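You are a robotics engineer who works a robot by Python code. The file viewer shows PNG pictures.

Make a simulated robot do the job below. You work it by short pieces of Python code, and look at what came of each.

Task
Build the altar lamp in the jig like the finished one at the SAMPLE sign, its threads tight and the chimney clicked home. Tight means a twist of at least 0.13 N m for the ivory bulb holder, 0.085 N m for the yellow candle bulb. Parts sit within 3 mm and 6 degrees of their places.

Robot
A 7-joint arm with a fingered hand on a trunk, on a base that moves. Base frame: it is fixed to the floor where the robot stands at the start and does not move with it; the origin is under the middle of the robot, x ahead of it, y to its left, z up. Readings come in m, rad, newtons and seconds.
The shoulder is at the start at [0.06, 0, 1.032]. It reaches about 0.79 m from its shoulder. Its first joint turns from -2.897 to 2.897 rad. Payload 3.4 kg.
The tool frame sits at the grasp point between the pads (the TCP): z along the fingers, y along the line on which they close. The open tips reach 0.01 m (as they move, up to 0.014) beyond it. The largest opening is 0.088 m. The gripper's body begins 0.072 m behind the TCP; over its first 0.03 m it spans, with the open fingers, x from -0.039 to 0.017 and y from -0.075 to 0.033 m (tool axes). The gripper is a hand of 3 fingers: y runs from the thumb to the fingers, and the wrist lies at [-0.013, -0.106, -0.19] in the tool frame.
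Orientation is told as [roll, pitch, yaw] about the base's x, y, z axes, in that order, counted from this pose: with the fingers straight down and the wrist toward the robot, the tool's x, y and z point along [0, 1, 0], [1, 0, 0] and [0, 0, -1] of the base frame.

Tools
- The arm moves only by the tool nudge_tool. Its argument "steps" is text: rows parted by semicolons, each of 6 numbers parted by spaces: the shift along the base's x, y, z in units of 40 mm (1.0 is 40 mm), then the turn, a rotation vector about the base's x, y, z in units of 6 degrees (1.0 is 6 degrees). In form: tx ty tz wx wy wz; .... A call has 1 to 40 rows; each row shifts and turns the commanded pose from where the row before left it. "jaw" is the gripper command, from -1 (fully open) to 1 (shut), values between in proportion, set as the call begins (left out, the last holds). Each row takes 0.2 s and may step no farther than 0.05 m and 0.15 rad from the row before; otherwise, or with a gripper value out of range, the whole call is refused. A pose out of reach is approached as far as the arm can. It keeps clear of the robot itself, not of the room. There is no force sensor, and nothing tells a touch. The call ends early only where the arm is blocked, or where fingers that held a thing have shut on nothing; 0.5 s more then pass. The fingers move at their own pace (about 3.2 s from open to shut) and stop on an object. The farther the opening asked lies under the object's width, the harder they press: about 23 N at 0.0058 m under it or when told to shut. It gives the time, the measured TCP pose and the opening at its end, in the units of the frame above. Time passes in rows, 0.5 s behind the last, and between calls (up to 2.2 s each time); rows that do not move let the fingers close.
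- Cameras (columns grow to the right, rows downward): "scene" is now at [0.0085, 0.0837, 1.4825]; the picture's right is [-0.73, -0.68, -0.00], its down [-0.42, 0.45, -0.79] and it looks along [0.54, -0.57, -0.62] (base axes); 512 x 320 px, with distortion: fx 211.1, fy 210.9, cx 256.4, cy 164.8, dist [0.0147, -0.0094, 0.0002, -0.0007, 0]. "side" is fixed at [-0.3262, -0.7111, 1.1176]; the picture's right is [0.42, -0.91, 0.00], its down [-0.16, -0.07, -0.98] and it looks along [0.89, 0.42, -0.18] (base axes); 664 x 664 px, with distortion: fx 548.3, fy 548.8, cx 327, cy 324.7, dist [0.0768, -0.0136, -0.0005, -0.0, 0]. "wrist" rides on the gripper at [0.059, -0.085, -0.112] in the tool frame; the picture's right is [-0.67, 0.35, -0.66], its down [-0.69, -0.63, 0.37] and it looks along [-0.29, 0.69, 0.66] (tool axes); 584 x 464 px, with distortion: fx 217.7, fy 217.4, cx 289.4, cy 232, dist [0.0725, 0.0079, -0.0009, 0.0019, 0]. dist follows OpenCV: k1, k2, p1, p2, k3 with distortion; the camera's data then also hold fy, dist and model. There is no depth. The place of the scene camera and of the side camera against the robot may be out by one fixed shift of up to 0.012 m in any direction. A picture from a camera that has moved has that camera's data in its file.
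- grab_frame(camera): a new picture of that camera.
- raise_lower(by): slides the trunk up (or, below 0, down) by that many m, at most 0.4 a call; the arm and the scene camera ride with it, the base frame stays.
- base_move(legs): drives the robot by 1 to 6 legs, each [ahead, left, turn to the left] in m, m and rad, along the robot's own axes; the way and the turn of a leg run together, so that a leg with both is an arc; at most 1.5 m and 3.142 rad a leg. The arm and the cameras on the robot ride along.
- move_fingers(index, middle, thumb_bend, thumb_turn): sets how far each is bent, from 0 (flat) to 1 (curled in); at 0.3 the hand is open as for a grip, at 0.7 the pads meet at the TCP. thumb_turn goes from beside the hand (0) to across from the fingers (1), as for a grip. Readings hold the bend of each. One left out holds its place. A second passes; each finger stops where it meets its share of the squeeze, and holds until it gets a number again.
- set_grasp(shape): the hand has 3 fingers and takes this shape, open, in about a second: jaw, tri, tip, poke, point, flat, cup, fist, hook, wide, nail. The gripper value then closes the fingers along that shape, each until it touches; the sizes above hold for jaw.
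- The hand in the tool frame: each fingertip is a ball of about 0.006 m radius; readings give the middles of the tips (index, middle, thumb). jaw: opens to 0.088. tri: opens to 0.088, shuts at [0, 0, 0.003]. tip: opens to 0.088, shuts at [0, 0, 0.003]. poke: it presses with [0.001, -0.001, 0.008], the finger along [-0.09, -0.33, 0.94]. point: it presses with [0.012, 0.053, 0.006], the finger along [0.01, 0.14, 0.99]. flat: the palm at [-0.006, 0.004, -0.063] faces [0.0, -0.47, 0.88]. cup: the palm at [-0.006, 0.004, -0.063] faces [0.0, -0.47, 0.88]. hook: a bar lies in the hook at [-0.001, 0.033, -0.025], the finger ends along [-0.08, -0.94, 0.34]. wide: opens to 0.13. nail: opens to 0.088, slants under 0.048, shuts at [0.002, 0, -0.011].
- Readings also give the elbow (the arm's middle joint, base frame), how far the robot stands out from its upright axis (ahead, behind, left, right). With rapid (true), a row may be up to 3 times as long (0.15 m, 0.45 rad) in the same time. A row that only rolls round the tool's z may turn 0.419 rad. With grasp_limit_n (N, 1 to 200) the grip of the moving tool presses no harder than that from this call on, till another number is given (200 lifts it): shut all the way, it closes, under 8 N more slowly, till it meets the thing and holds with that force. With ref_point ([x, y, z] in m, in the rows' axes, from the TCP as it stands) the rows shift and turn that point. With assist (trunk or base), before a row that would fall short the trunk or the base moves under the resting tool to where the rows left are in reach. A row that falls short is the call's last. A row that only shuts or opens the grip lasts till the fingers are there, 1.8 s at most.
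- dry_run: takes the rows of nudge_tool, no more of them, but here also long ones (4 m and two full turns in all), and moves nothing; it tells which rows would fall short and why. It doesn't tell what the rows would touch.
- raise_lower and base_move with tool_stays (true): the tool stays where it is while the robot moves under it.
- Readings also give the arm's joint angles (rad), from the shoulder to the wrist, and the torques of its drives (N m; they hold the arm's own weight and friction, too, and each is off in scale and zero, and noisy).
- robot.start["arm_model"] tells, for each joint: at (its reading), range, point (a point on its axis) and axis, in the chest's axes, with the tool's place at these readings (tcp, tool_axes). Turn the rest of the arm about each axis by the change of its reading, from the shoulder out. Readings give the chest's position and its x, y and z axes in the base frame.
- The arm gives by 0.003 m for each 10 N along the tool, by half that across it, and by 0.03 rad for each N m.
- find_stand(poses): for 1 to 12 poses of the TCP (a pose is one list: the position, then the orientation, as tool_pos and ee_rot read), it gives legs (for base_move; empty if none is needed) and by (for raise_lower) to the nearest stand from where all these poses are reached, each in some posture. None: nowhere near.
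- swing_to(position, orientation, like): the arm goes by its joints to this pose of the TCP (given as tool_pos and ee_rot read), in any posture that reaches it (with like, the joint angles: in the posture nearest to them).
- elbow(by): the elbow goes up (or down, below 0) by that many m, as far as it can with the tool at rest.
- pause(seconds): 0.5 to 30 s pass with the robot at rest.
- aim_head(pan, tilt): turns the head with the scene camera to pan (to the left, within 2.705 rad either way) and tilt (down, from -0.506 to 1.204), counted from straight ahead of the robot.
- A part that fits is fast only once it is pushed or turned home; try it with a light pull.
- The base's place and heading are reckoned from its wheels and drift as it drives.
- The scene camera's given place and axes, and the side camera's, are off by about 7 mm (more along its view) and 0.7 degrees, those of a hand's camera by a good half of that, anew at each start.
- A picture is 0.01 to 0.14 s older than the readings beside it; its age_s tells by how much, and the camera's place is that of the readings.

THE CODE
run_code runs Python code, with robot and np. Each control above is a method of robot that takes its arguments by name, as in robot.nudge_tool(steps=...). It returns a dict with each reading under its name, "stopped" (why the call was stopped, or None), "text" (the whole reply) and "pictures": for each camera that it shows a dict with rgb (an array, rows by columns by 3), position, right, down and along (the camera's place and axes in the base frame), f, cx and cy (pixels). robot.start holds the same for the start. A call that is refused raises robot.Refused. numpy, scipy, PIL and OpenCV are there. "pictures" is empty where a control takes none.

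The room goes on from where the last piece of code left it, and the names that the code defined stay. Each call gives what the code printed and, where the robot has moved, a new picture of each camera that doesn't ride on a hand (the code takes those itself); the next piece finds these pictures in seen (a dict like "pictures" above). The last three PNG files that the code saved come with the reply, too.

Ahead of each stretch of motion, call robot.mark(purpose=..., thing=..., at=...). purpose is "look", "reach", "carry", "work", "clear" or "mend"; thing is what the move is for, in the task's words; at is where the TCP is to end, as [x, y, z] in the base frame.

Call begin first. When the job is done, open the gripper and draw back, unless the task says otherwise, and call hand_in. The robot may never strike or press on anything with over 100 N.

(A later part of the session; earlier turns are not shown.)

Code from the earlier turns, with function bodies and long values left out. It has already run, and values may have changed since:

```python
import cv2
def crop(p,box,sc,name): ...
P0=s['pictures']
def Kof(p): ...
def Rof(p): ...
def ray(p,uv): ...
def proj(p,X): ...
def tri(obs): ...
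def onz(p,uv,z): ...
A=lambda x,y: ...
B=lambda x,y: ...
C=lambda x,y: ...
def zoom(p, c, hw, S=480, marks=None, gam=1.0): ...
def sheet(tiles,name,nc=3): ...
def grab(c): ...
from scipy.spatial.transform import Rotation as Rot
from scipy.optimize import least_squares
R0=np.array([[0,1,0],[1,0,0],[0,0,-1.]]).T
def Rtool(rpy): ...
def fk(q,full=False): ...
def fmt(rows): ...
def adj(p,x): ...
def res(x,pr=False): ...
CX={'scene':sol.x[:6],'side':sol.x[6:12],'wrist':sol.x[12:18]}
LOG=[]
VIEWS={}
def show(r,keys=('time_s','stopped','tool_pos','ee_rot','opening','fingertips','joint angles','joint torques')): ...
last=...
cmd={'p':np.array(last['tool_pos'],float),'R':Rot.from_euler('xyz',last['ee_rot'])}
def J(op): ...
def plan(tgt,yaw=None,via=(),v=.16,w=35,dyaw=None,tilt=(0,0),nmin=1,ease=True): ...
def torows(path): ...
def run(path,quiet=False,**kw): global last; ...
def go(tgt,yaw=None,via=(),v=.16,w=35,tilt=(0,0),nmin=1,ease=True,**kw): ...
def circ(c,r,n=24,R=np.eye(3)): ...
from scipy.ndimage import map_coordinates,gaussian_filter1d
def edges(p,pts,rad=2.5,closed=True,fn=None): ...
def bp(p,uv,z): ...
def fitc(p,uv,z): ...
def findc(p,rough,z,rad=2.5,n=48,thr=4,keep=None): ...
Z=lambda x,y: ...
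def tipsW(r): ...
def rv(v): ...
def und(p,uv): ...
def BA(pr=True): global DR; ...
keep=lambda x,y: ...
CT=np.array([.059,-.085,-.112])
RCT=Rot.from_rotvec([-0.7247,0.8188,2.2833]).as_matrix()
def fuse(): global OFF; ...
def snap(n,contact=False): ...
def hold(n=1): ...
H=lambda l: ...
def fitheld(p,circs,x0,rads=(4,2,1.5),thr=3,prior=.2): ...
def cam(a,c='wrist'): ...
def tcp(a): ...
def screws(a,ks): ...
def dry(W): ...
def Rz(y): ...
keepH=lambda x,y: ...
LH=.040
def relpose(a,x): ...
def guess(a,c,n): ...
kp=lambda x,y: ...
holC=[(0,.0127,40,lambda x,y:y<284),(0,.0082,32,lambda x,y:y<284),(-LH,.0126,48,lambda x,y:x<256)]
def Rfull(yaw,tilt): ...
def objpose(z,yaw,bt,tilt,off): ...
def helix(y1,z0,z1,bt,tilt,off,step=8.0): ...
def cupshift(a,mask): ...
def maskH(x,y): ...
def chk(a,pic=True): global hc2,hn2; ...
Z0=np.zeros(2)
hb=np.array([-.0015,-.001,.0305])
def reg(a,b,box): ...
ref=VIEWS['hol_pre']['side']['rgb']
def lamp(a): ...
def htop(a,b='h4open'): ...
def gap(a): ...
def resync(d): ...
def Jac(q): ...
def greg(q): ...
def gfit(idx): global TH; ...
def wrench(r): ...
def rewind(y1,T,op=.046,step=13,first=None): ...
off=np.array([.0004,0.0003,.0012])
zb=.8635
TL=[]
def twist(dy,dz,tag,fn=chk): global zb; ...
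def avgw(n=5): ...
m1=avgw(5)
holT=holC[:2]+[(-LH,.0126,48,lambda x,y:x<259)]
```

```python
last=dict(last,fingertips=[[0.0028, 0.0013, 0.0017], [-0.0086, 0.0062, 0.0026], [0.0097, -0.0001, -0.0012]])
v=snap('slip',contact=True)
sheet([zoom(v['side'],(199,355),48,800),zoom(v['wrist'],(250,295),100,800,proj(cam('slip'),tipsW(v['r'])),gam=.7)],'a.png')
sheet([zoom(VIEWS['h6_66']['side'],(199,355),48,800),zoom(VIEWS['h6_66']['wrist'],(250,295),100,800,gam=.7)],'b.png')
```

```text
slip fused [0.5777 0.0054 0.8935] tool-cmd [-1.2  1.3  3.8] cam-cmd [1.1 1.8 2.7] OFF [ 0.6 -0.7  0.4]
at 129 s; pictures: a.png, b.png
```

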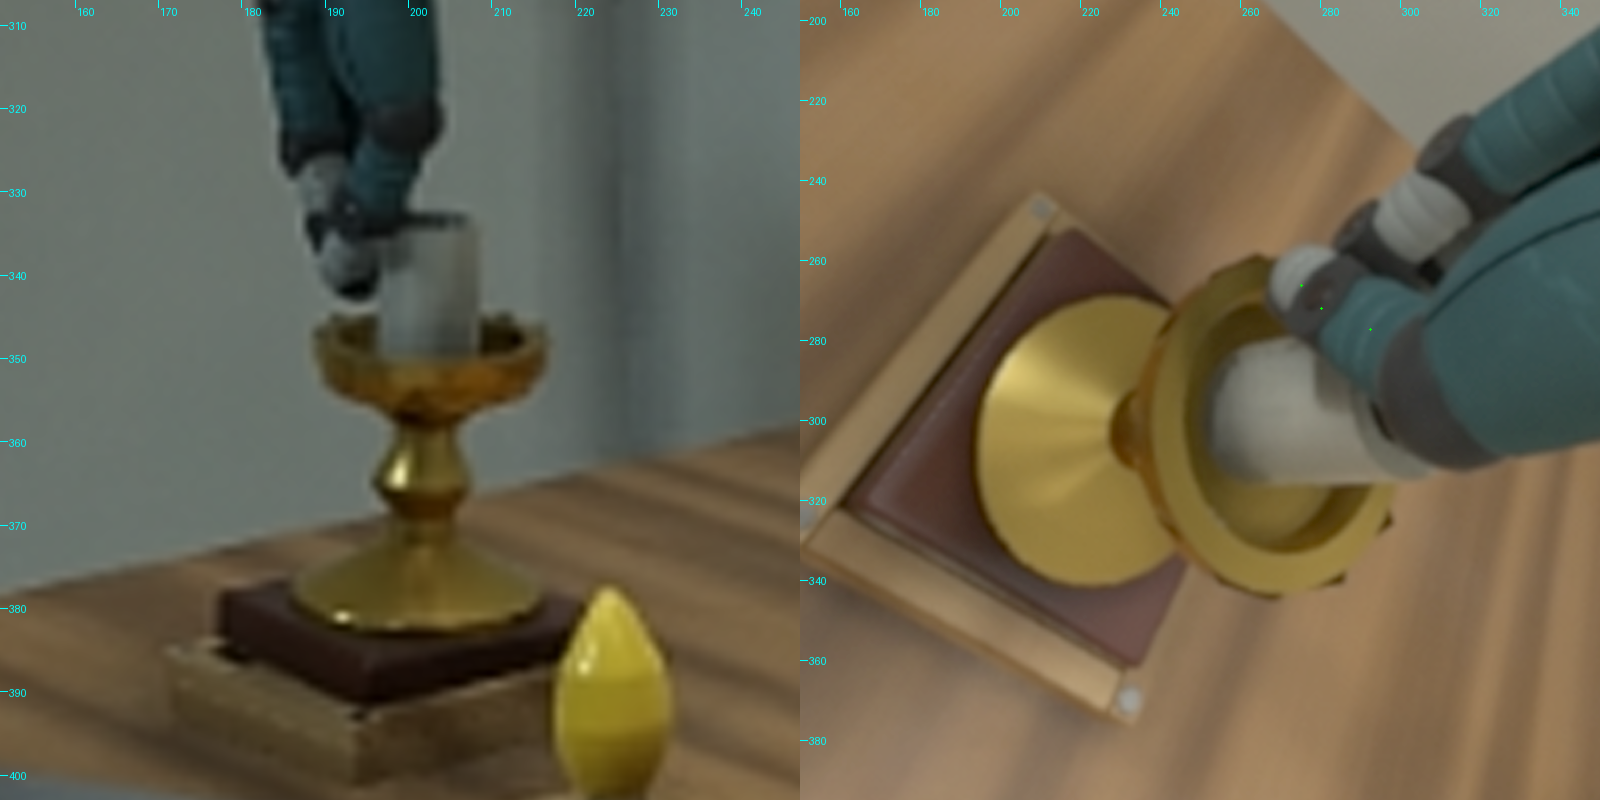

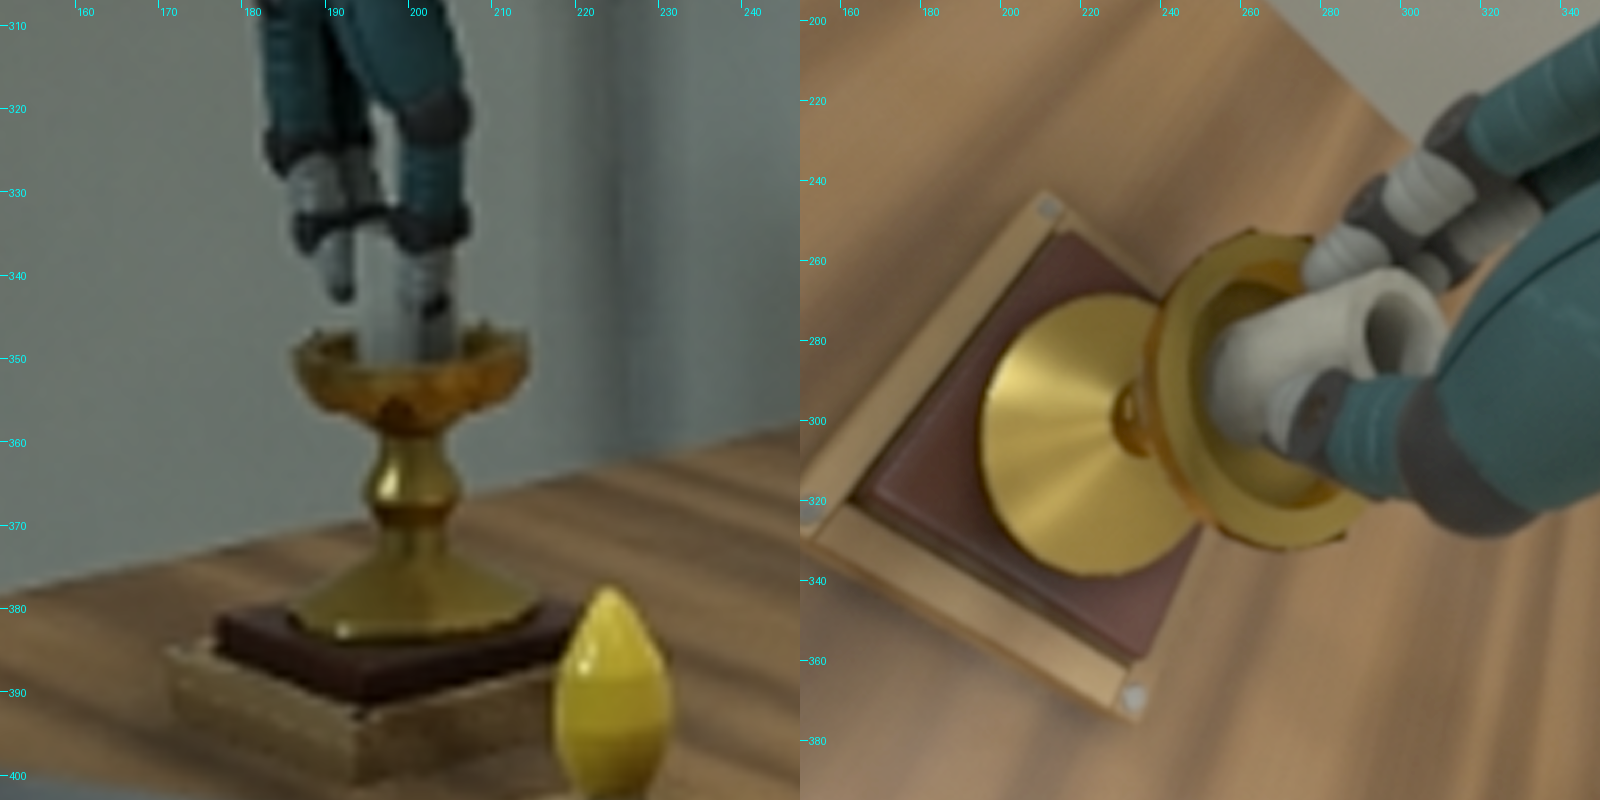

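```python
robot.mark(purpose='mend',thing='ivory bulb holder',at=[.574,.022,.92])
P=cmd['p'].copy()
pa=plan(P+[-.004,.016,.003],v=.012,nmin=6)
run(pa);print(np.round(wrench(last)[0],2),last['fingertips'])
v=snap('settle',contact=True);lamp('settle')
sheet([zoom(v['side'],(199,355),48,700),zoom(v['wrist'],(250,295),100,700,proj(cam('settle'),tipsW(v['r'])),gam=.7)],'a.png')
```

```text
t 131.2 stop None pos [0.573, 0.0199, 0.8954] yaw 66.0 err mm [-0.8  0.1  2.2] mrad [ 0.  0. -1.] open 0.0021 tq [0.72, -9.3, -0.37, -4.25, 0.05, -0.28, 0.01]
[ 0.43 -1.82 -0.06 -0.01 -0.01 -0.02] [[0.0027, 0.0016, 0.0023], [-0.0096, 0.0021, 0.0031], [0.0053, -0.0071, 0.0005]]
settle fused [0.5738 0.0201 0.8952] tool-cmd [-0.8  0.1  2.2] cam-cmd [0.7 0.5 1.9] OFF [ 0.6 -0.7  0.4]
settle cup px [0.1  0.08] foot px [0.06 0.02]
at 131 s; pictures: scene, side, a.png
```

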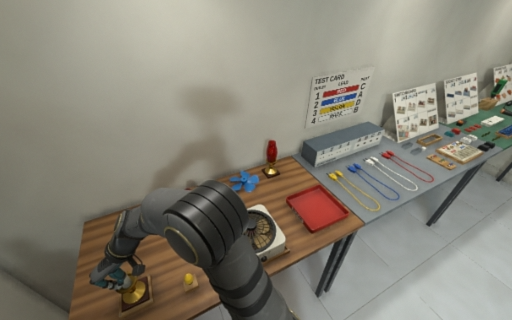

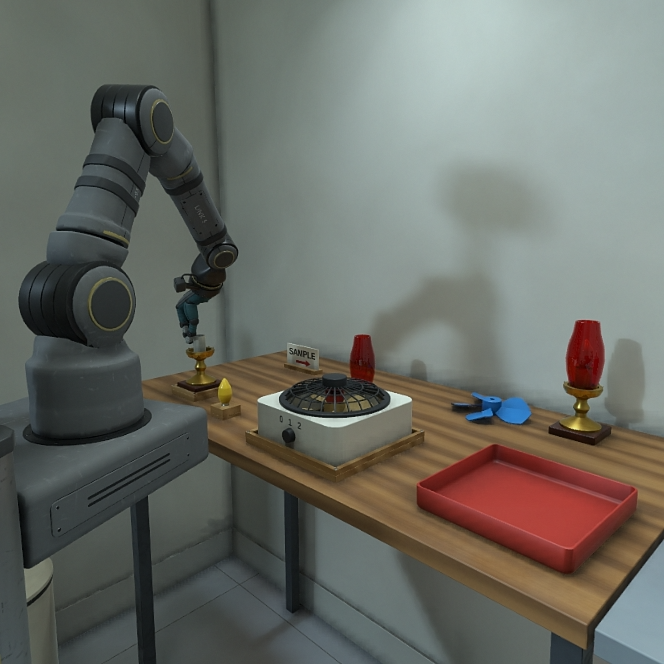

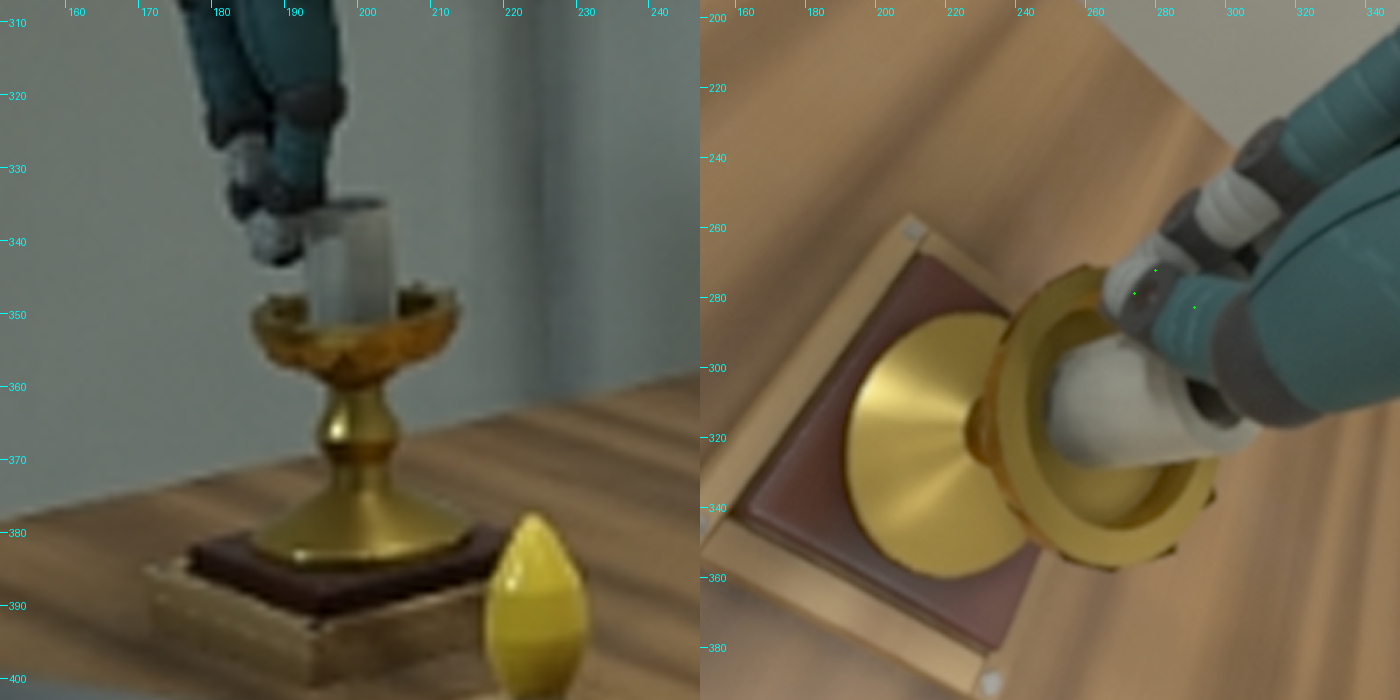

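```python
P=cmd['p'].copy()
go(P+[-.003,.003,.027],72,via=[P+[-.005,.005,.006]],v=.04)
run(hold(1),jaw=J(.044))
AXY=np.array([.5797,.0020]);off=np.array([-.0002,.0005,.0022]);zb=.8635
hb=np.array([.0002,-.001,.0290])
T=objpose(zb,86,hb,Z0,off)
go(T,86,via=[T+[0,0,.032],T+[0,0,.028]],v=.05)
TL=[];hc2=np.array([0,-.001,-.011]);hn2=np.array([0,0,-1.])
x=chk('h7open');lamp('h7open');print('GAP',gap('h7open'));print(wrench(last)[0])
x,e=fitheld(cam('h7open'),holT,guess('h7open',hc2,np.array([0,0,-1.])),rads=(3,2,1.5),thr=1.5,prior=.002);relpose('h7open',x)
sheet(TL+[zoom(VIEWS['h7open']['side'],(199,365),36,450),zoom(VIEWS['h7open']['wrist'],(235,295),90,450)],'a.png',4)
print(np.mean([r['fingertips'] for c,r in LOG if .035<r['opening']<.047],0))
```

```text
t 132.6 stop stopped in row 5: the held thing left the tool; the commanded pose is now the measured one pos [0.5684, 0.0226, 0.918] yaw 72.0 err mm [-2.4 -0.2 -2.2] mrad [ -1.  -4. -18.] open 0.0002 tq [0.1, -9.14, 0.36, -4.45, 0.25, 0.12, 0.09]
t 133.8 stop None pos [0.568, 0.0227, 0.9182] yaw 72.0 err mm [-2.8 -0.1 -2. ] mrad [ -1.  -4. -18.] open 0.0435 tq [-0.19, -8.66, 0.28, -4.6, 0.33, 0.03, 0.07]
t 135.5 stop None pos [0.5789, 0.0013, 0.8885] yaw 86.0 err mm [-1.3 -1.2 -1.8] mrad [ -0.  -4. -17.] open 0.0435 tq [-0.1, -9.27, 0.8, -4.61, 0.3, 0.13, 0.01]
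h7open in tool [ 0.0028 -0.0046 -0.0152] [0.0324 0.0103] tilt [-0.9 -2. ] bottom [ 0.5784 -0.003   0.8638] vs cup [ 0.5797 -0.0002  0.8599] tcp-cmd [-0.     -0.0006 -0.0017] tips [[0.0047, 0.0274, 0.003], [-0.0094, 0.0284, 0.0036], [-0.0003, -0.029, 0.0017]] elbow [0.32, -0.1494, 1.2484]
h7open cup px [0.06 0.04] foot px [-0.05  0.07]
GAP 0.026277952027404662
[ 0.2695  0.2632 -0.6619 -0.0009  0.0036  0.041 ]
held [ 0.5772 -0.0021  0.9032] tilt deg [ 0.0049 -0.5097] sd [0.0002 0.0003 0.0003 0.0027 0.0043] res px 0.4166539092604608
in tool: centre [ 0.0026 -0.0042 -0.0147] axis [ 0.0047 -0.0023 -1.    ]
[[ 0.005   0.0276  0.0034]
 [-0.009   0.0276  0.0035]
 [ 0.     -0.0284  0.0024]]
at 136 s; pictures: scene, side, a.png
```

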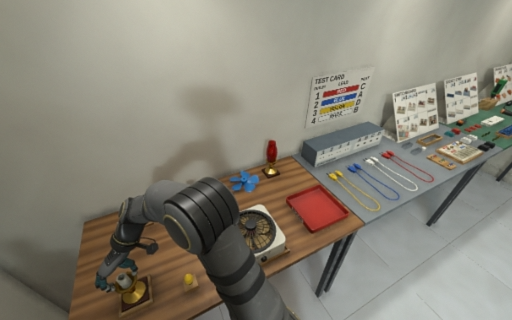

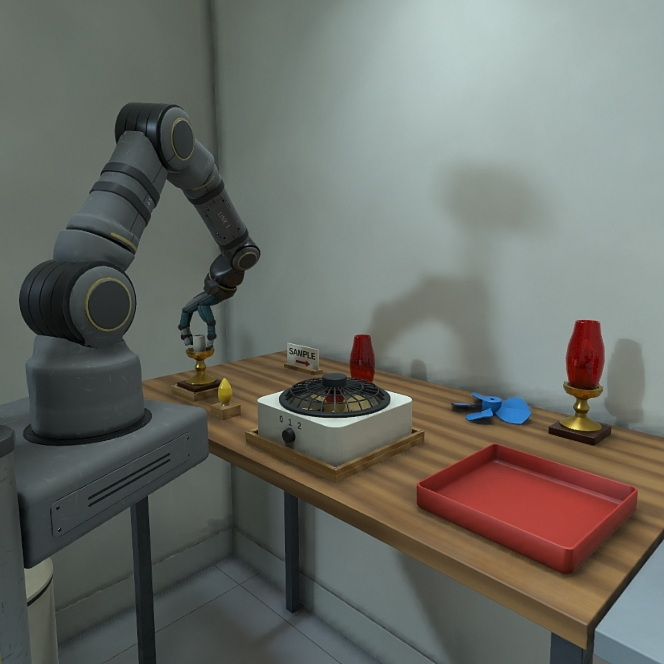

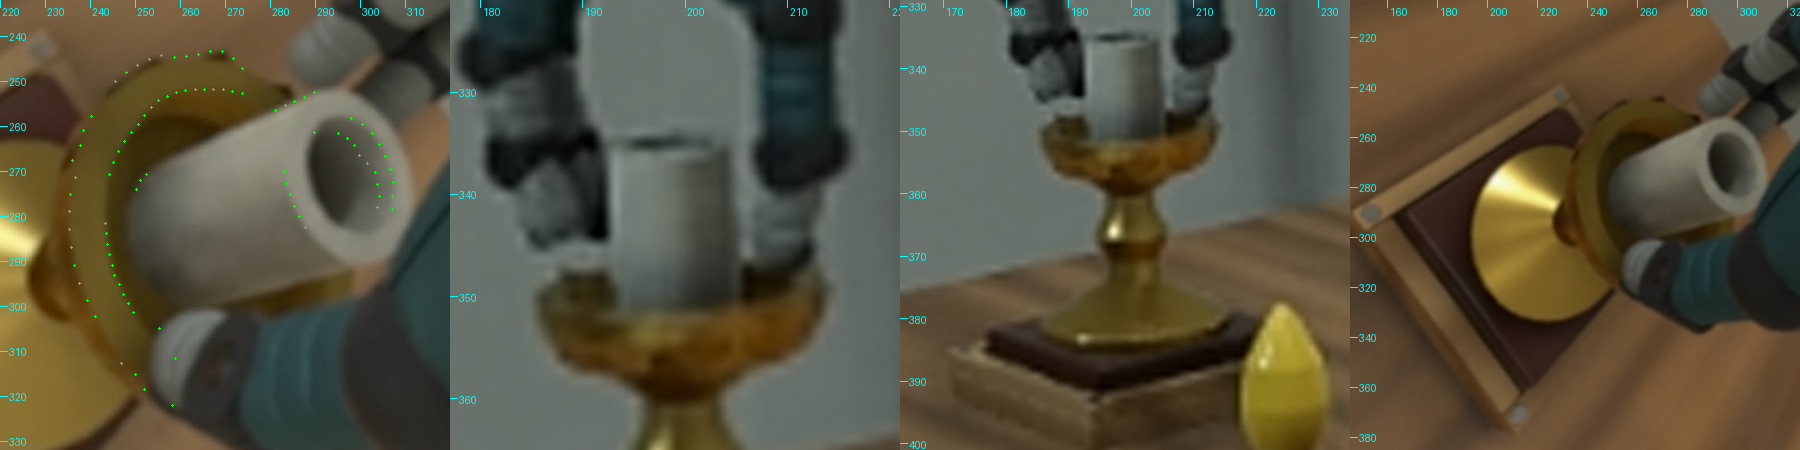

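```python
x,e=fitheld(cam('h7open'),holT,guess('h7open',np.array([-.0003,0,-.015]),np.array([0,0,-1.])),rads=(3,2,1.5),thr=1.5,prior=.002);hc2,hn2=relpose('h7open',x)
zoom(cam('h7open'),(275,278),45,700,np.r_[e,proj(cam('h7open'),tipsW(VIEWS['h7open']['r']))]).save('a.png')
cmd['yaw']=85.;cmd['R']=Rot.from_euler('z',85,degrees=True);resync([-.0008,-.0006,-.0018]);print(cmd['p'],tcp('h7open'))
```

```text
held [0.5798 0.0015 0.9034] tilt deg [ 0.1329 -0.2475] sd [0.0001 0.0002 0.0002 0.003  0.0016] res px 0.2585197647020613
in tool: centre [ 0.0003 -0.0004 -0.0148] axis [-0.0001 -0.0042 -1.    ]
[0.5794 0.0019 0.8885] [0.5802 0.0019 0.8886]
at 136 s; pictures: a.png
```

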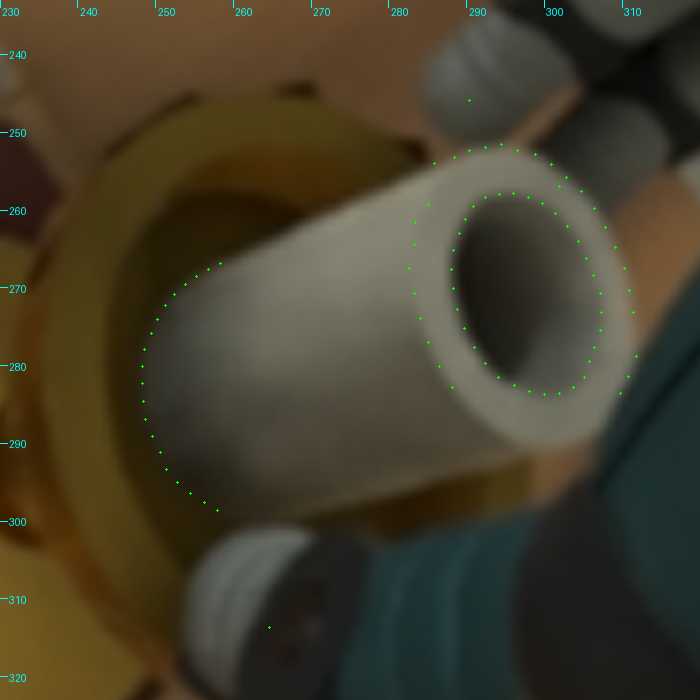

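```python
import io,contextlib
def toolcam(rgb):
    p=dict(P0['wrist']);p['rgb']=rgb;p['position']=R0@CT;p['right'],p['down'],p['along']=(R0@RCT).T
    return adj(p,CX['wrist'])
def trackH(rgb,c0):
    """holder top in the tool frame from one wrist picture (grid search, then fit)"""
    p=toolcam(rgb);g=cv2.GaussianBlur(rgb.astype(float),(0,0),.8);gx=cv2.Sobel(g,-1,1,0)/8;gy=cv2.Sobel(g,-1,0,1)/8;G=np.minimum(np.sqrt((gx**2+gy**2).sum(2)),15)
    best=(-1,None)
    for dx in np.arange(-.008,.0081,.001):
        for dy in(-.002,-.001,0,.001,.002):
            for dz in(-.002,-.001,0,.001):
                c=R0@(c0+[dx,dy,dz]);u=proj(p,np.r_[circ(c,.0127),circ(c,.0082)]);u=u[u[:,1]<283]
                sc_=map_coordinates(G,[u[:,1],u[:,0]],order=1).mean()
                if sc_>best[0]: best=(sc_,c)
    with contextlib.redirect_stdout(io.StringIO()): x,e=fitheld(p,holT,np.r_[best[1],0,0],rads=(2,1.5),thr=1.5,prior=.01)
    return x[:3]@R0,e
robot.mark(purpose='work',thing='ivory bulb holder',at=[.5794,.0019,.887])
hb=np.array([.0003,-.0004,.025]);off=np.zeros(3);AXY=(cmd['p']+Rfull(85,Z0)@hb)[:2];zb=cmd['p'][2]-hb[2]
REC=[]
def note_():
    REC.append((cmd['yaw'],last,grab('wrist')['rgb'],grab('side')['rgb']));W_,d,_=wrench(last);print('  yaw',cmd['yaw'],'t',last['time_s'],'W',np.round(W_,2),'d7 %.2f'%d[6],last['fingertips'],last['opening']);return W_
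run(hold(1),jaw=1,grasp_limit_n=200);note_()
def tw(dy,dz,step=5.01):
    global zb
    run(helix(cmd['yaw']-dy,zb,zb-dz,hb,Z0,off,step=step),quiet=True);zb-=dz;return note_()
W_=tw(10,.0018)
if np.hypot(*W_[:2])<3: W_=tw(10,.0003)
if np.hypot(*W_[:2])<2.5 and W_[5]>-.27: W_=tw(10,.0003)
run(hold(1),jaw=J(.044));note_()
TL=[]
for y,r,a,b in REC:
    c,e=trackH(a,np.array([0,-.0005,-.015]));print(y,c,reg(ref,b,(183,353,217,371)).round(2));TL.append(zoom(a,(275,278),45,400,e))
sheet(TL,'a.png',5)
```

```text
t 137.3 stop None pos [0.5794, 0.001, 0.8884] yaw 85.0 err mm [ 0.  -0.9 -0.1] mrad [-0. -4. -1.] open 0.0191 tq [-0.57, -9.91, 1.12, -4.12, 0.34, 0.47, 0.12]
  yaw 85.0 t 137.3 W [-1.39  0.43  0.53 -0.01  0.   -0.02] d7 0.07 [[0.0053, 0.0153, 0.0028], [-0.0095, 0.0119, 0.0029], [0.0, -0.0155, 0.0016]] 0.0191
  yaw 75.0 t 138.3 W [ 0.4  -0.57 -4.96 -0.01 -0.01 -0.1 ] d7 0.01 [[0.0065, 0.0127, 0.0031], [-0.0082, 0.0118, 0.003], [-0.0026, -0.0158, 0.0021]] 0.0167
  yaw 65.0 t 139.4 W [ 1.11 -0.69 -4.24 -0.   -0.01 -0.13] d7 0.02 [[0.0065, 0.0127, 0.0031], [-0.0103, 0.0104, 0.0032], [-0.003, -0.0144, 0.0017]] 0.0152
  yaw 55.0 t 140.3 W [ 1.96 -1.9  -6.11 -0.01 -0.01 -0.33] d7 0.12 [[0.0043, 0.0138, 0.0031], [-0.0088, 0.0116, 0.0022], [-0.0006, -0.0157, 0.0018]] 0.0152
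t 141.8 stop None pos [0.5807, 0.0025, 0.8873] yaw 55.0 err mm [1.2 0.8 1.2] mrad [-6. -7. -1.] open 0.0442 tq [-0.23, -8.6, 0.1, -4.47, 0.24, 0.02, 0.07]
  yaw 55.0 t 141.8 W [-0.12 -0.13  0.29 -0.    0.   -0.02] d7 0.02 [[0.0046, 0.0272, 0.0027], [-0.0087, 0.0282, 0.0039], [0.0003, -0.0283, 0.0029]] 0.0442
85.0 [ 0.0012  0.0001 -0.0151] [-0.05  0.04]
75.0 [ 0.0009  0.0001 -0.0148] [-0.03  0.03]
65.0 [ 0.001   0.0002 -0.0147] [-0.09  0.07]
55.0 [-0.0008  0.0002 -0.0143] [-0.2  0.1]
55.0 [ 0.0006  0.0005 -0.0164] [-0.2   0.07]
at 142 s; pictures: scene, side, a.png
```

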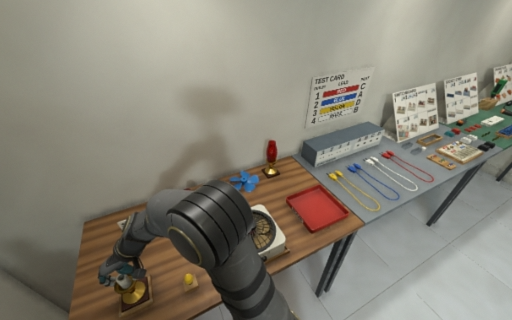

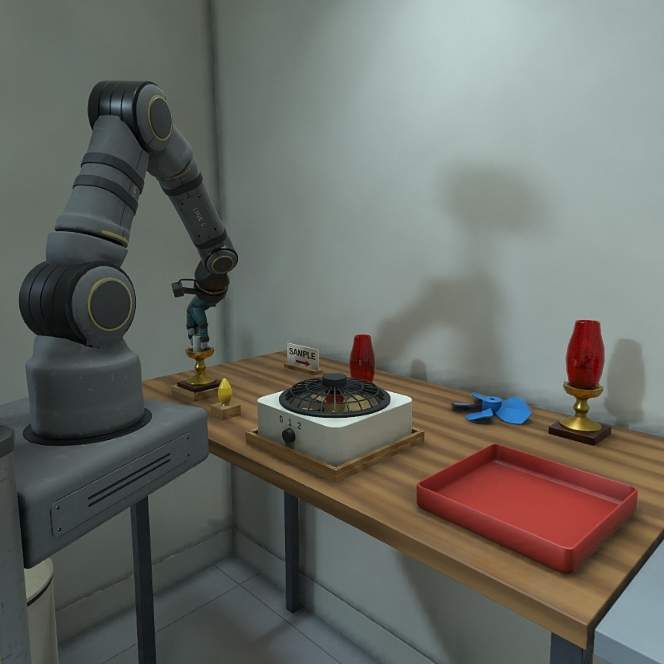

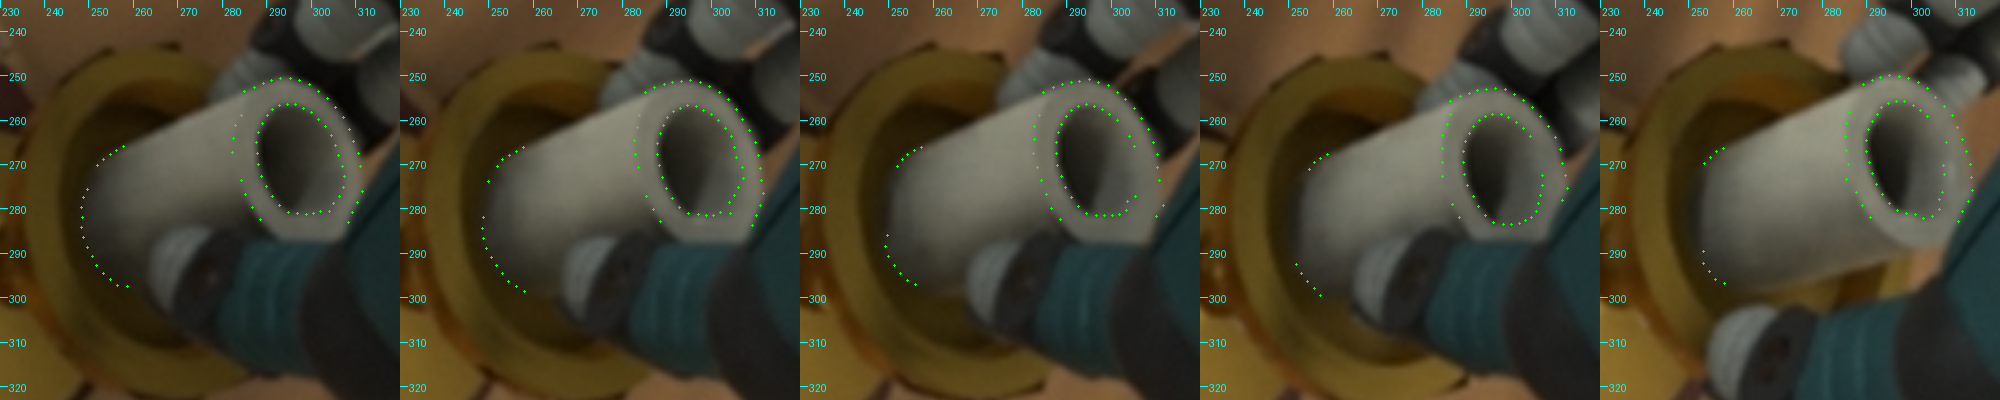

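```python
def yellow(rgb):
    r,g,b=[rgb[...,k].astype(float) for k in range(3)];return (g-b)/(g+b+10)
def contour(p,seed,fn,thr,hw):
    k=8;u0,v0=int(seed[0])-hw,int(seed[1])-hw
    M=np.array([[k,0,-k*u0],[0,k,-k*v0]],float);m=cv2.warpAffine(fn(p['rgb']).astype(np.float32),M,(2*hw*k,2*hw*k),flags=cv2.INTER_CUBIC)>thr
    n,lab=cv2.connectedComponents(m.astype(np.uint8));m=(lab==lab[hw*k,hw*k]).astype(np.uint8)
    c=max(cv2.findContours(m,cv2.RETR_EXTERNAL,cv2.CHAIN_APPROX_NONE)[0],key=len)[:,0][::12]/k+[u0,v0]
    e,st=edges(p,c,1.3);return e[st>3]
BC=np.array([.4836,-.1275,.826]);BV=[]
for a,c in [('hol_pre','wrist'),('hol_at','wrist'),('hol_over','wrist'),('h2open','wrist'),('stand','wrist'),('cup_way','side')]:
    p=cam(a,c);u=proj(p,BC)[0];BV.append((p,contour(p,u,yellow,.45,45),u))
sheet([zoom(p,u,32,450,e) for p,e,u in BV],'a.png',3)
def sildist(p,uv,c,nz,zs,rs):
    """signed miss distance (m) of each pixel ray from a solid of revolution"""
    d=np.c_[und(p,uv),np.ones(len(uv))]@Rof(p).T;d/=np.linalg.norm(d,axis=1)[:,None];o=p['position']-c
    zz=np.unique(np.r_[np.linspace(zs[0],zs[-1],60),zs]);rr=np.interp(zz,zs,rs)
    dz=d@nz;k=(zz[None]-o@nz)/dz[:,None];X=o+k[...,None]*d[:,None];X=X-(X@nz)[...,None]*nz;L=np.linalg.norm(X,axis=2)
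    i=(L-rr).argmin(1);j=np.arange(len(d));n=X[j,i]/L[j,i][:,None];t=np.cross(nz,n);m=np.cross(t,d);m/=np.linalg.norm(m,axis=1)[:,None]
    return (L-rr)[j,i]*np.abs((m*n).sum(1)),k[j,i]
zk=np.array([.806,.812,.819,.825,.831,.838,.845,.850])
def f(x):
    zs=np.r_[zk,x[2]];rs=np.r_[x[3:],.0012];out=[]
    for p,e,u in BV:
        dd,k=sildist(p,e,np.r_[x[:2],0],np.array([0,0,1.]),zs,rs);out.append(dd/k*p['f']/.4)
    return np.r_[np.concatenate(out),np.diff(rs[:-1],2)/.003]
so=least_squares(f,np.r_[BC[:2],.853,.007,.010,.0125,.0125,.012,.009,.006,.003],loss='soft_l1',x_scale=.001);print(so.x,np.median(np.abs(so.fun))*.4)
bulb=so.x.copy()
p=cam('cup_way','side');zoom(p,(224,395),25,800,np.concatenate([proj(p,circ(np.r_[bulb[:2],z],r,16)) for z,r in zip(list(zk)+[.800,.781],list(bulb[3:])+[.007,.007])])).save('b.png')
```

```text
[ 0.4836 -0.128   0.853   0.0073  0.0102  0.0123  0.0114  0.0117  0.01
  0.0042  0.    ] 0.2817772546372774
at 142 s; pictures: a.png, b.png
```

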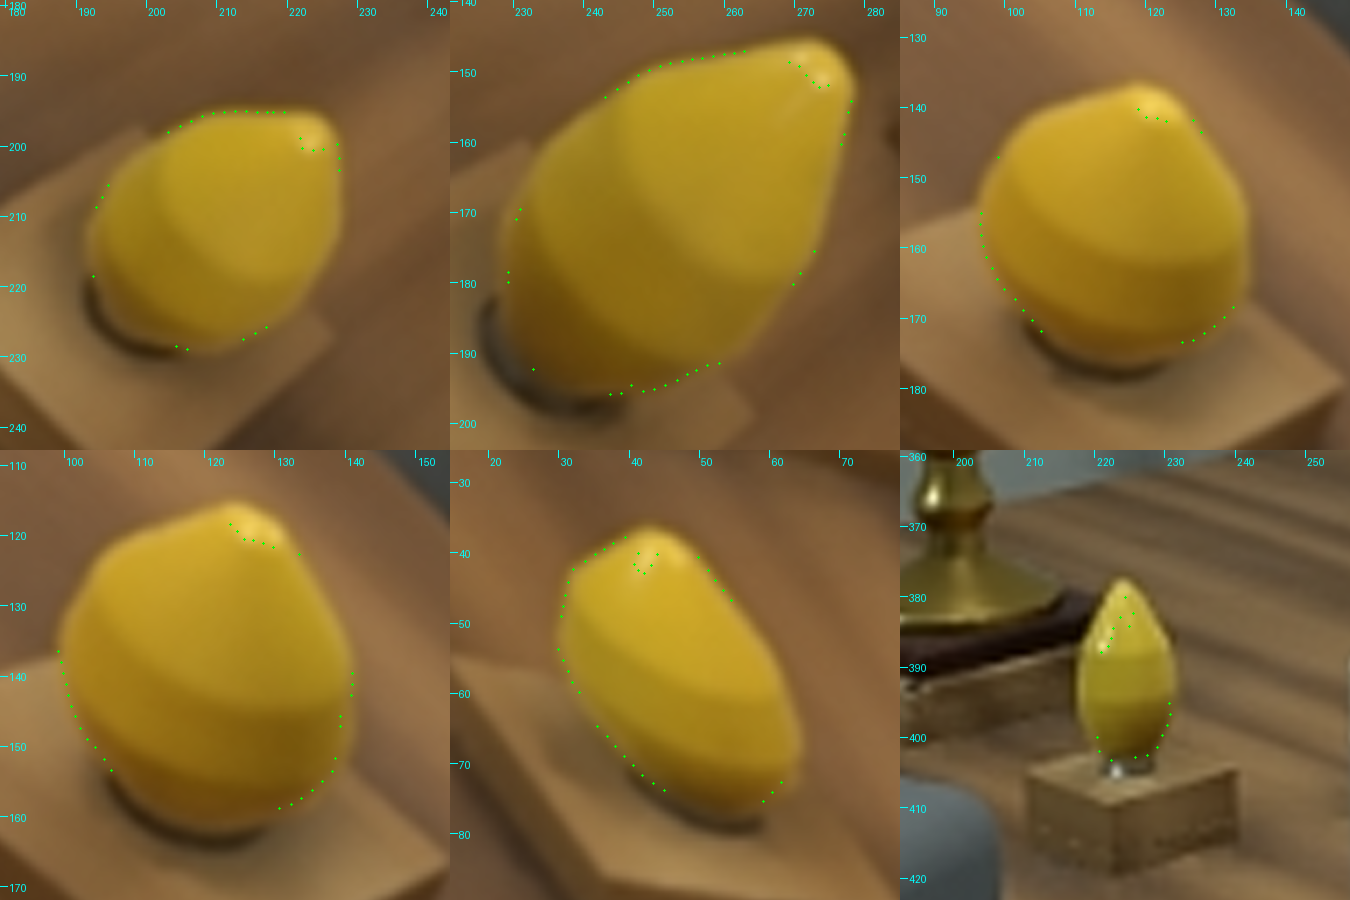

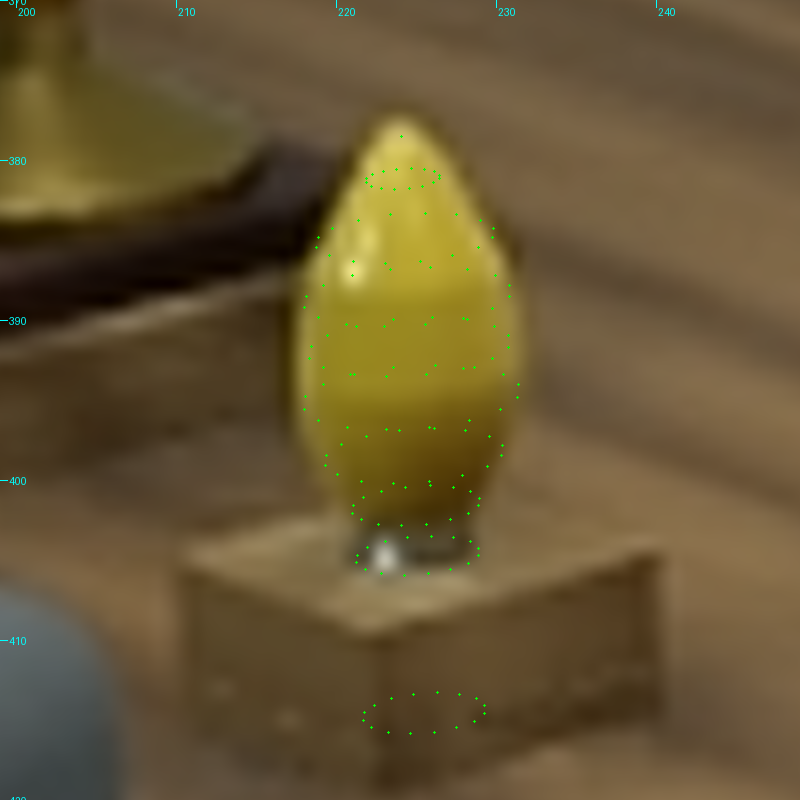

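```python
resync([.0008,.0006,.0012])
robot.mark(purpose='reach',thing='yellow candle bulb',at=[.4836,-.128,.829])
P=cmd['p'].copy()
pa=plan([.4828,-.1278,.872],100,via=[P+[0,0,.06],P+[-.005,-.008,.055],[.4828,-.1278,.95]],v=.13,w=36)
r=robot.dry_run(steps=fmt(torows(pa)[0]));print(r['text']);print(np.array([np.r_[a[0],a[1]] for a in pa]))
assert 'fall short' not in r['text']
assert all(np.hypot(*(a[0]-P)[:2])<.005 or a[0][2]>.918 or np.hypot(*(a[0]-P)[:2])>.08 for a in pa)
run(pa);v=snap('b_pre',contact=True);w=cam('b_pre');lamp('b_pre')
def outline(p,c,nz,zs,rs,step=1.5):
    R=Rot.align_vectors([nz],[[0,0,1]])[0].as_matrix()
    u=proj(p,np.concatenate([circ(c+nz*z,r,72,R) for z,r in zip(zs,rs)]));h=cv2.convexHull(u.astype(np.float32))[:,0].astype(float);h=np.r_[h,h[:1]]
    sl=np.r_[0,np.cumsum(np.linalg.norm(np.diff(h,axis=0),axis=1))];t=np.arange(0,sl[-1],step);return np.stack([np.interp(t,sl,h[:,k]) for k in(0,1)],1)
UP=np.array([0,0,1.]);bz=np.array([.805,.821,.835,.850,.852]);br=np.array([.0075,.0123,.011,.003,.001]);bxy=bulb[:2]
VB=[('hol_pre','wrist'),('hol_at','wrist'),('hol_over','wrist'),('b_pre','wrist'),('stand','wrist'),('cup_way','side')]
for it in range(2):
    BV=[]
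    for a,c in VB:
        p=cam(a,c);e,st=edges(p,outline(p,np.r_[bxy,0],UP,bz,br),2.5 if it==0 else 2);BV.append((p,e[st>3],proj(p,BC)[0]))
    def f(x):
        out=[]
        for i,(p,e,u) in enumerate(BV):
            dd,k=sildist(p,e+x[12+2*i:14+2*i],np.r_[x[:2],0],UP,x[2:7],x[7:12]);out.append(dd/k*p['f']/.4)
        return np.r_[np.concatenate(out),(x[2:7]-[.805,.821,.835,.850,.852])/.0007,(x[7:12]-[.0075,.0123,.011,.003,.001])/.001,x[12:]/.25]
    so=least_squares(f,np.r_[bxy,bz,br,np.zeros(12)],loss='soft_l1',x_scale=np.r_[[.001]*12,[1]*12]);bxy,bz,br=so.x[:2],so.x[2:7],so.x[7:12];print(so.x,np.median(np.abs(so.fun))*.4)
sheet([zoom(p,u,32,450,e) for p,e,u in BV],'a.png',3);crop(w,(0,0,584,464),2,'b.png')
```

```text
every row is in reach
fingertips at the last pose, as now bent (base frame): [[0.472, -0.101, 0.868], [0.486, -0.099, 0.867], [0.487, -0.156, 0.869]]
[[  0.5802   0.0022   0.8962  56.75  ]
 [  0.579    0.0004   0.9137  60.25  ]
 [  0.5696  -0.0125   0.9322  65.25  ]
 [  0.5548  -0.0322   0.9374  70.25  ]
 [  0.5397  -0.0524   0.9368  75.25  ]
 [  0.5247  -0.0724   0.9328  80.25  ]
 [  0.5101  -0.0917   0.9253  85.25  ]
 [  0.4967  -0.1094   0.9134  90.25  ]
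 [  0.4864  -0.1231   0.895   95.25  ]
 [  0.4831  -0.1273   0.8796  98.5   ]
 [  0.4828  -0.1278   0.872  100.    ]]
t 144.4 stop None pos [0.4819, -0.1276, 0.8731] yaw 100.0 err mm [-0.9  0.2  1.1] mrad [-2. -1. -2.] open 0.0442 tq [-0.15, -7.49, 0.03, -3.36, 0.22, 0.29, 0.04]
b_pre fused [ 0.4822 -0.1279  0.8724] tool-cmd [-0.9  0.2  1.1] cam-cmd [-0.4 -0.3 -0.3] OFF [ 0.6 -0.7  0.4]
b_pre cup px [-0.15  0.08] foot px [-0.17  0.01]
[ 0.4836 -0.1276  0.8038  0.8216  0.8348  0.8496  0.8512  0.0079  0.0133
  0.011   0.0031  0.0007  0.4006 -0.1121 -0.0325  0.4066  0.0362 -0.075
 -0.1506  0.4582 -0.8355 -0.3265 -0.0367  0.1111] 0.18183248126198034
[ 0.4836 -0.1276  0.8005  0.8219  0.835   0.8496  0.8518  0.0073  0.0132
  0.011   0.0031  0.0003  0.3407 -0.0823  0.1004  0.2623  0.0362 -0.2493
 -0.3077  0.4707 -0.9268 -0.0788 -0.0133  0.088 ] 0.1266918898263761
at 144 s; pictures: scene, side, a.png, b.png
```

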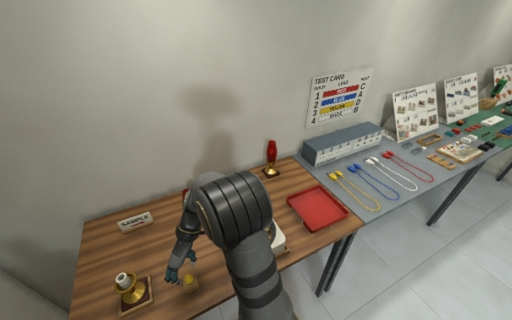

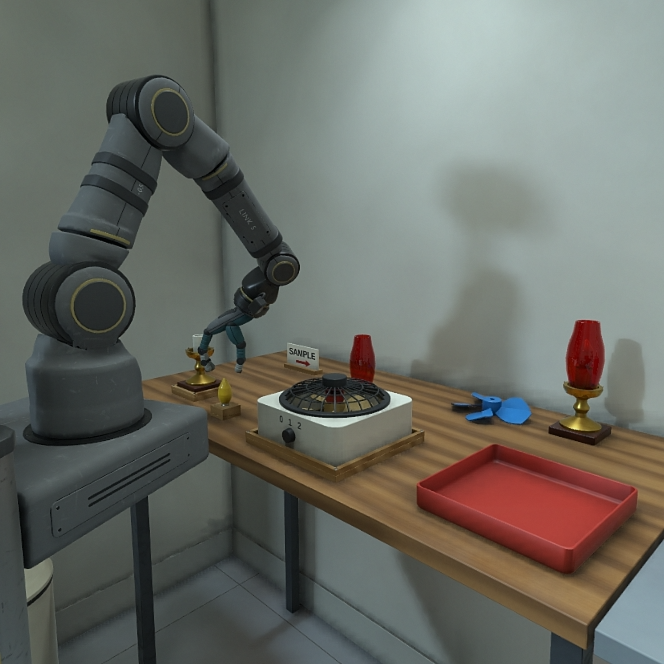

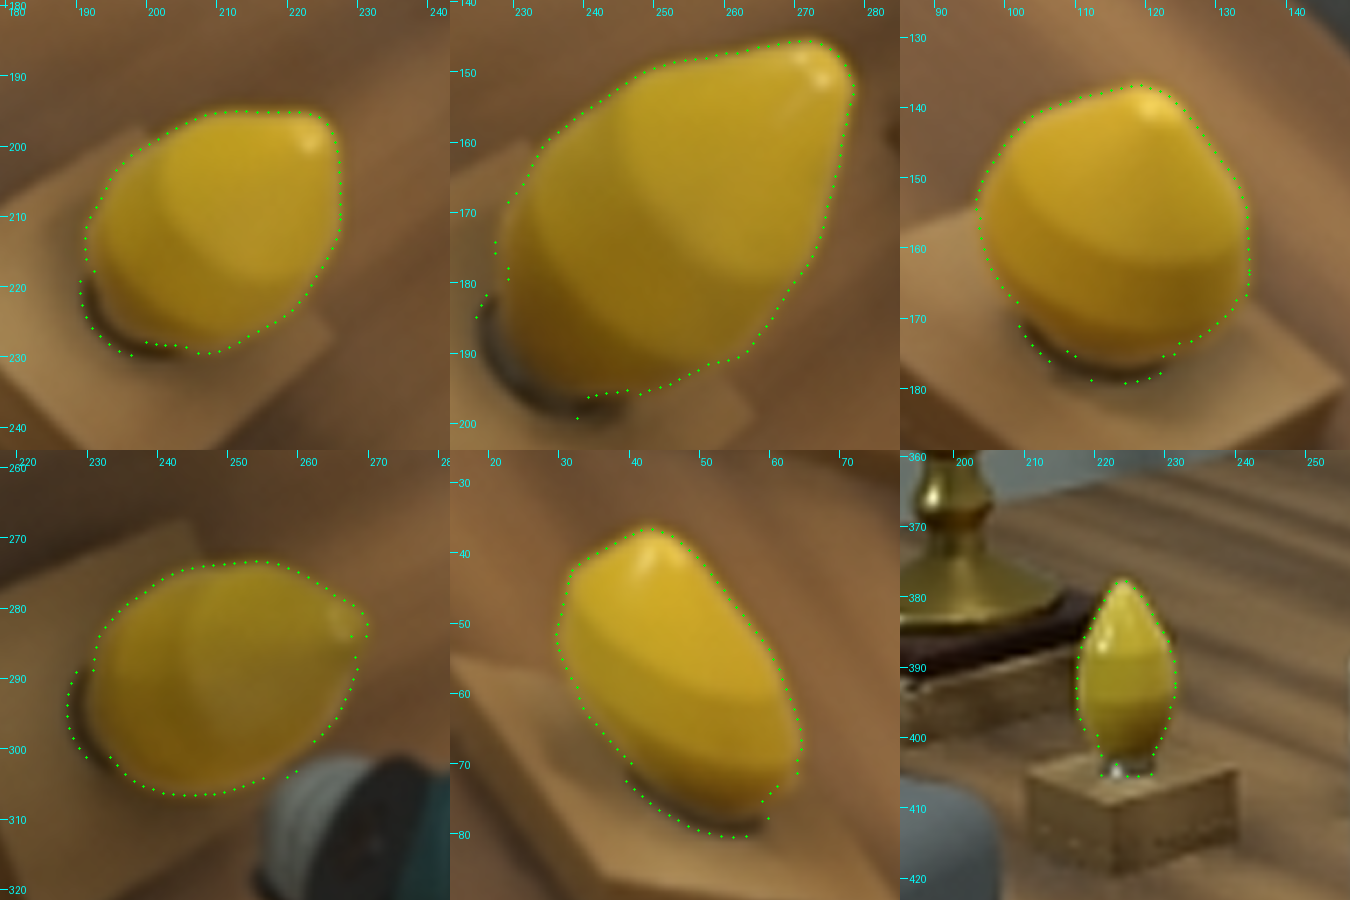

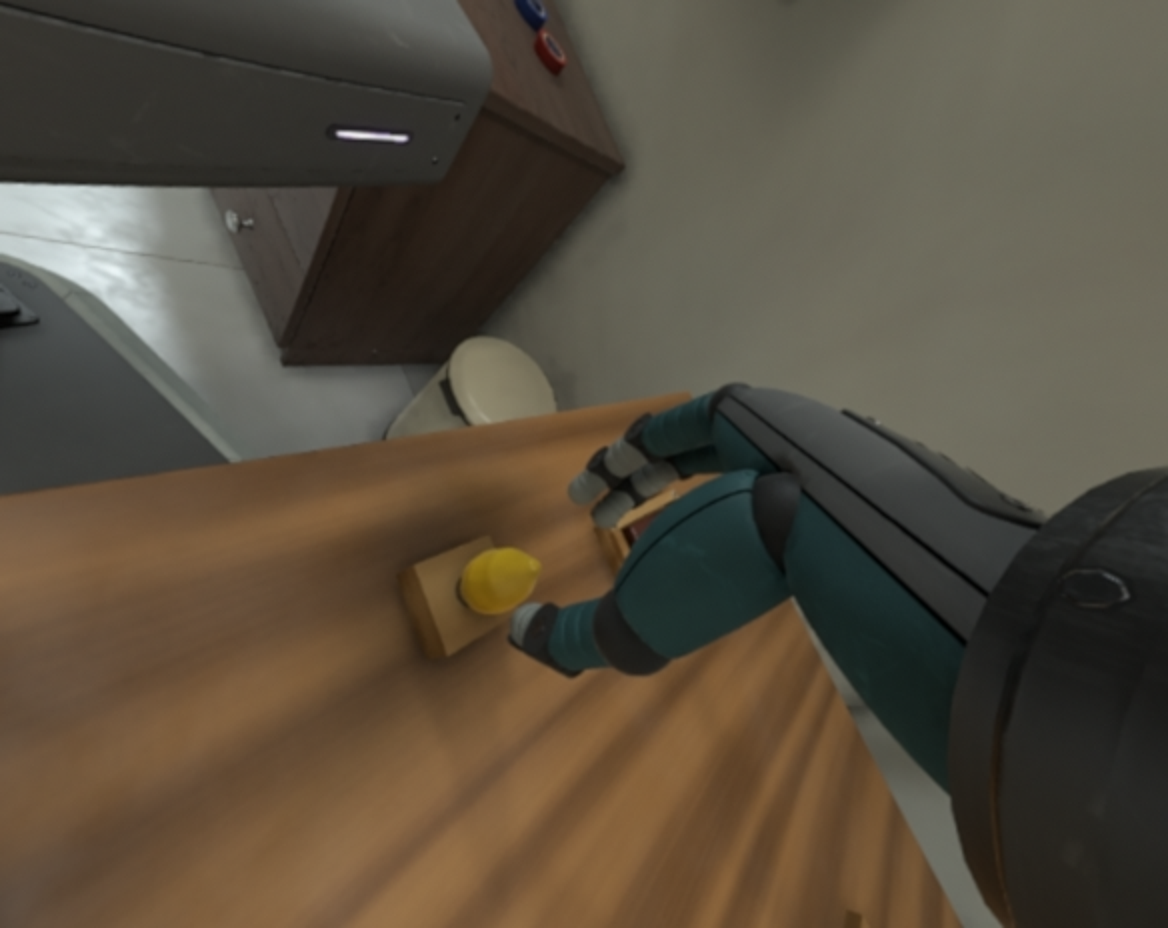

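```python
off=np.array([-.0006,.0000,.0004])
T=np.r_[bxy,.8268]-Rz(100)@[-.0012,-.0007,0]-off
go(T,100,v=.06)
v=snap('b_at',contact=True);w=cam('b_at')
BZ=np.array([.8055,.8219,.835,.8496,.8516])-.8219;BR=np.array([.0078,.0132,.011,.0031,.0006])
def fitrev(ps,x0,zs,rs,rads=(3,2),prior=.1,thr=3):
    """ps: (camera, keep, weight); x = point on the axis (z=0 of the profile) and tilt"""
    x=np.array(x0,float)
    for rad in rads:
        nz=rv(np.r_[x[3:5],0])[:,2];Es=[]
        for p,keep,wt in ps:
            o=outline(p,x[:3],nz,zs,rs);e,st=edges(p,o,rad);Es.append(e[(st>thr)&np.array([keep(*a) for a in o])])
        def f(x):
            nz=rv(np.r_[x[3:5],0])[:,2];out=[]
            for (p,_,wt),e in zip(ps,Es):
                dd,k=sildist(p,e,x[:3],nz,zs,rs);out.append(dd/k*p['f']/.3*wt)
            return np.r_[np.concatenate(out),(x[3:5]-x0[3:5])/prior]
        so=least_squares(f,x,loss='soft_l1',x_scale=.01);x=so.x
    print('rev',x[:3],'tilt deg',np.degrees(x[3:5]),'sd',np.sqrt(np.diag(np.linalg.inv(so.jac.T@so.jac))),'res px %.2f'%(np.median(np.abs(so.fun))*.3))
    return x,Es
x,Es=fitrev([(w,lambda x,y:x>268 and x<306,1)],np.r_[bxy,.8219,0,0],BZ,BR,prior=.002);relpose('b_at',x)
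sheet([zoom(w,(283,275),45,700,np.r_[Es[0],proj(w,tipsW(v['r']))],gam=.8),zoom(v['side'],(224,392),28,700)],'a.png')
```

```text
t 146.1 stop None pos [0.4811, -0.1269, 0.8256] yaw 100.0 err mm [-1.8  0.2 -0.8] mrad [-2.  1. -2.] open 0.0442 tq [-0.14, -8.35, 0.06, -2.95, 0.28, 0.28, 0.03]
b_at fused [ 0.4823 -0.1268  0.8256] tool-cmd [-1.8  0.2 -0.8] cam-cmd [ 0.7  0.4 -0.7] OFF [ 0.6 -0.7  0.4]
rev [ 0.4846 -0.1241  0.8177] tilt deg [-0.0562 -0.0315] sd [0.0002 0.0005 0.0004 0.0023 0.0021] res px 0.20
in tool: centre [-0.0027  0.0023  0.0079] axis [-0.0004 -0.002  -1.    ]
at 146 s; pictures: scene, side, a.png
```

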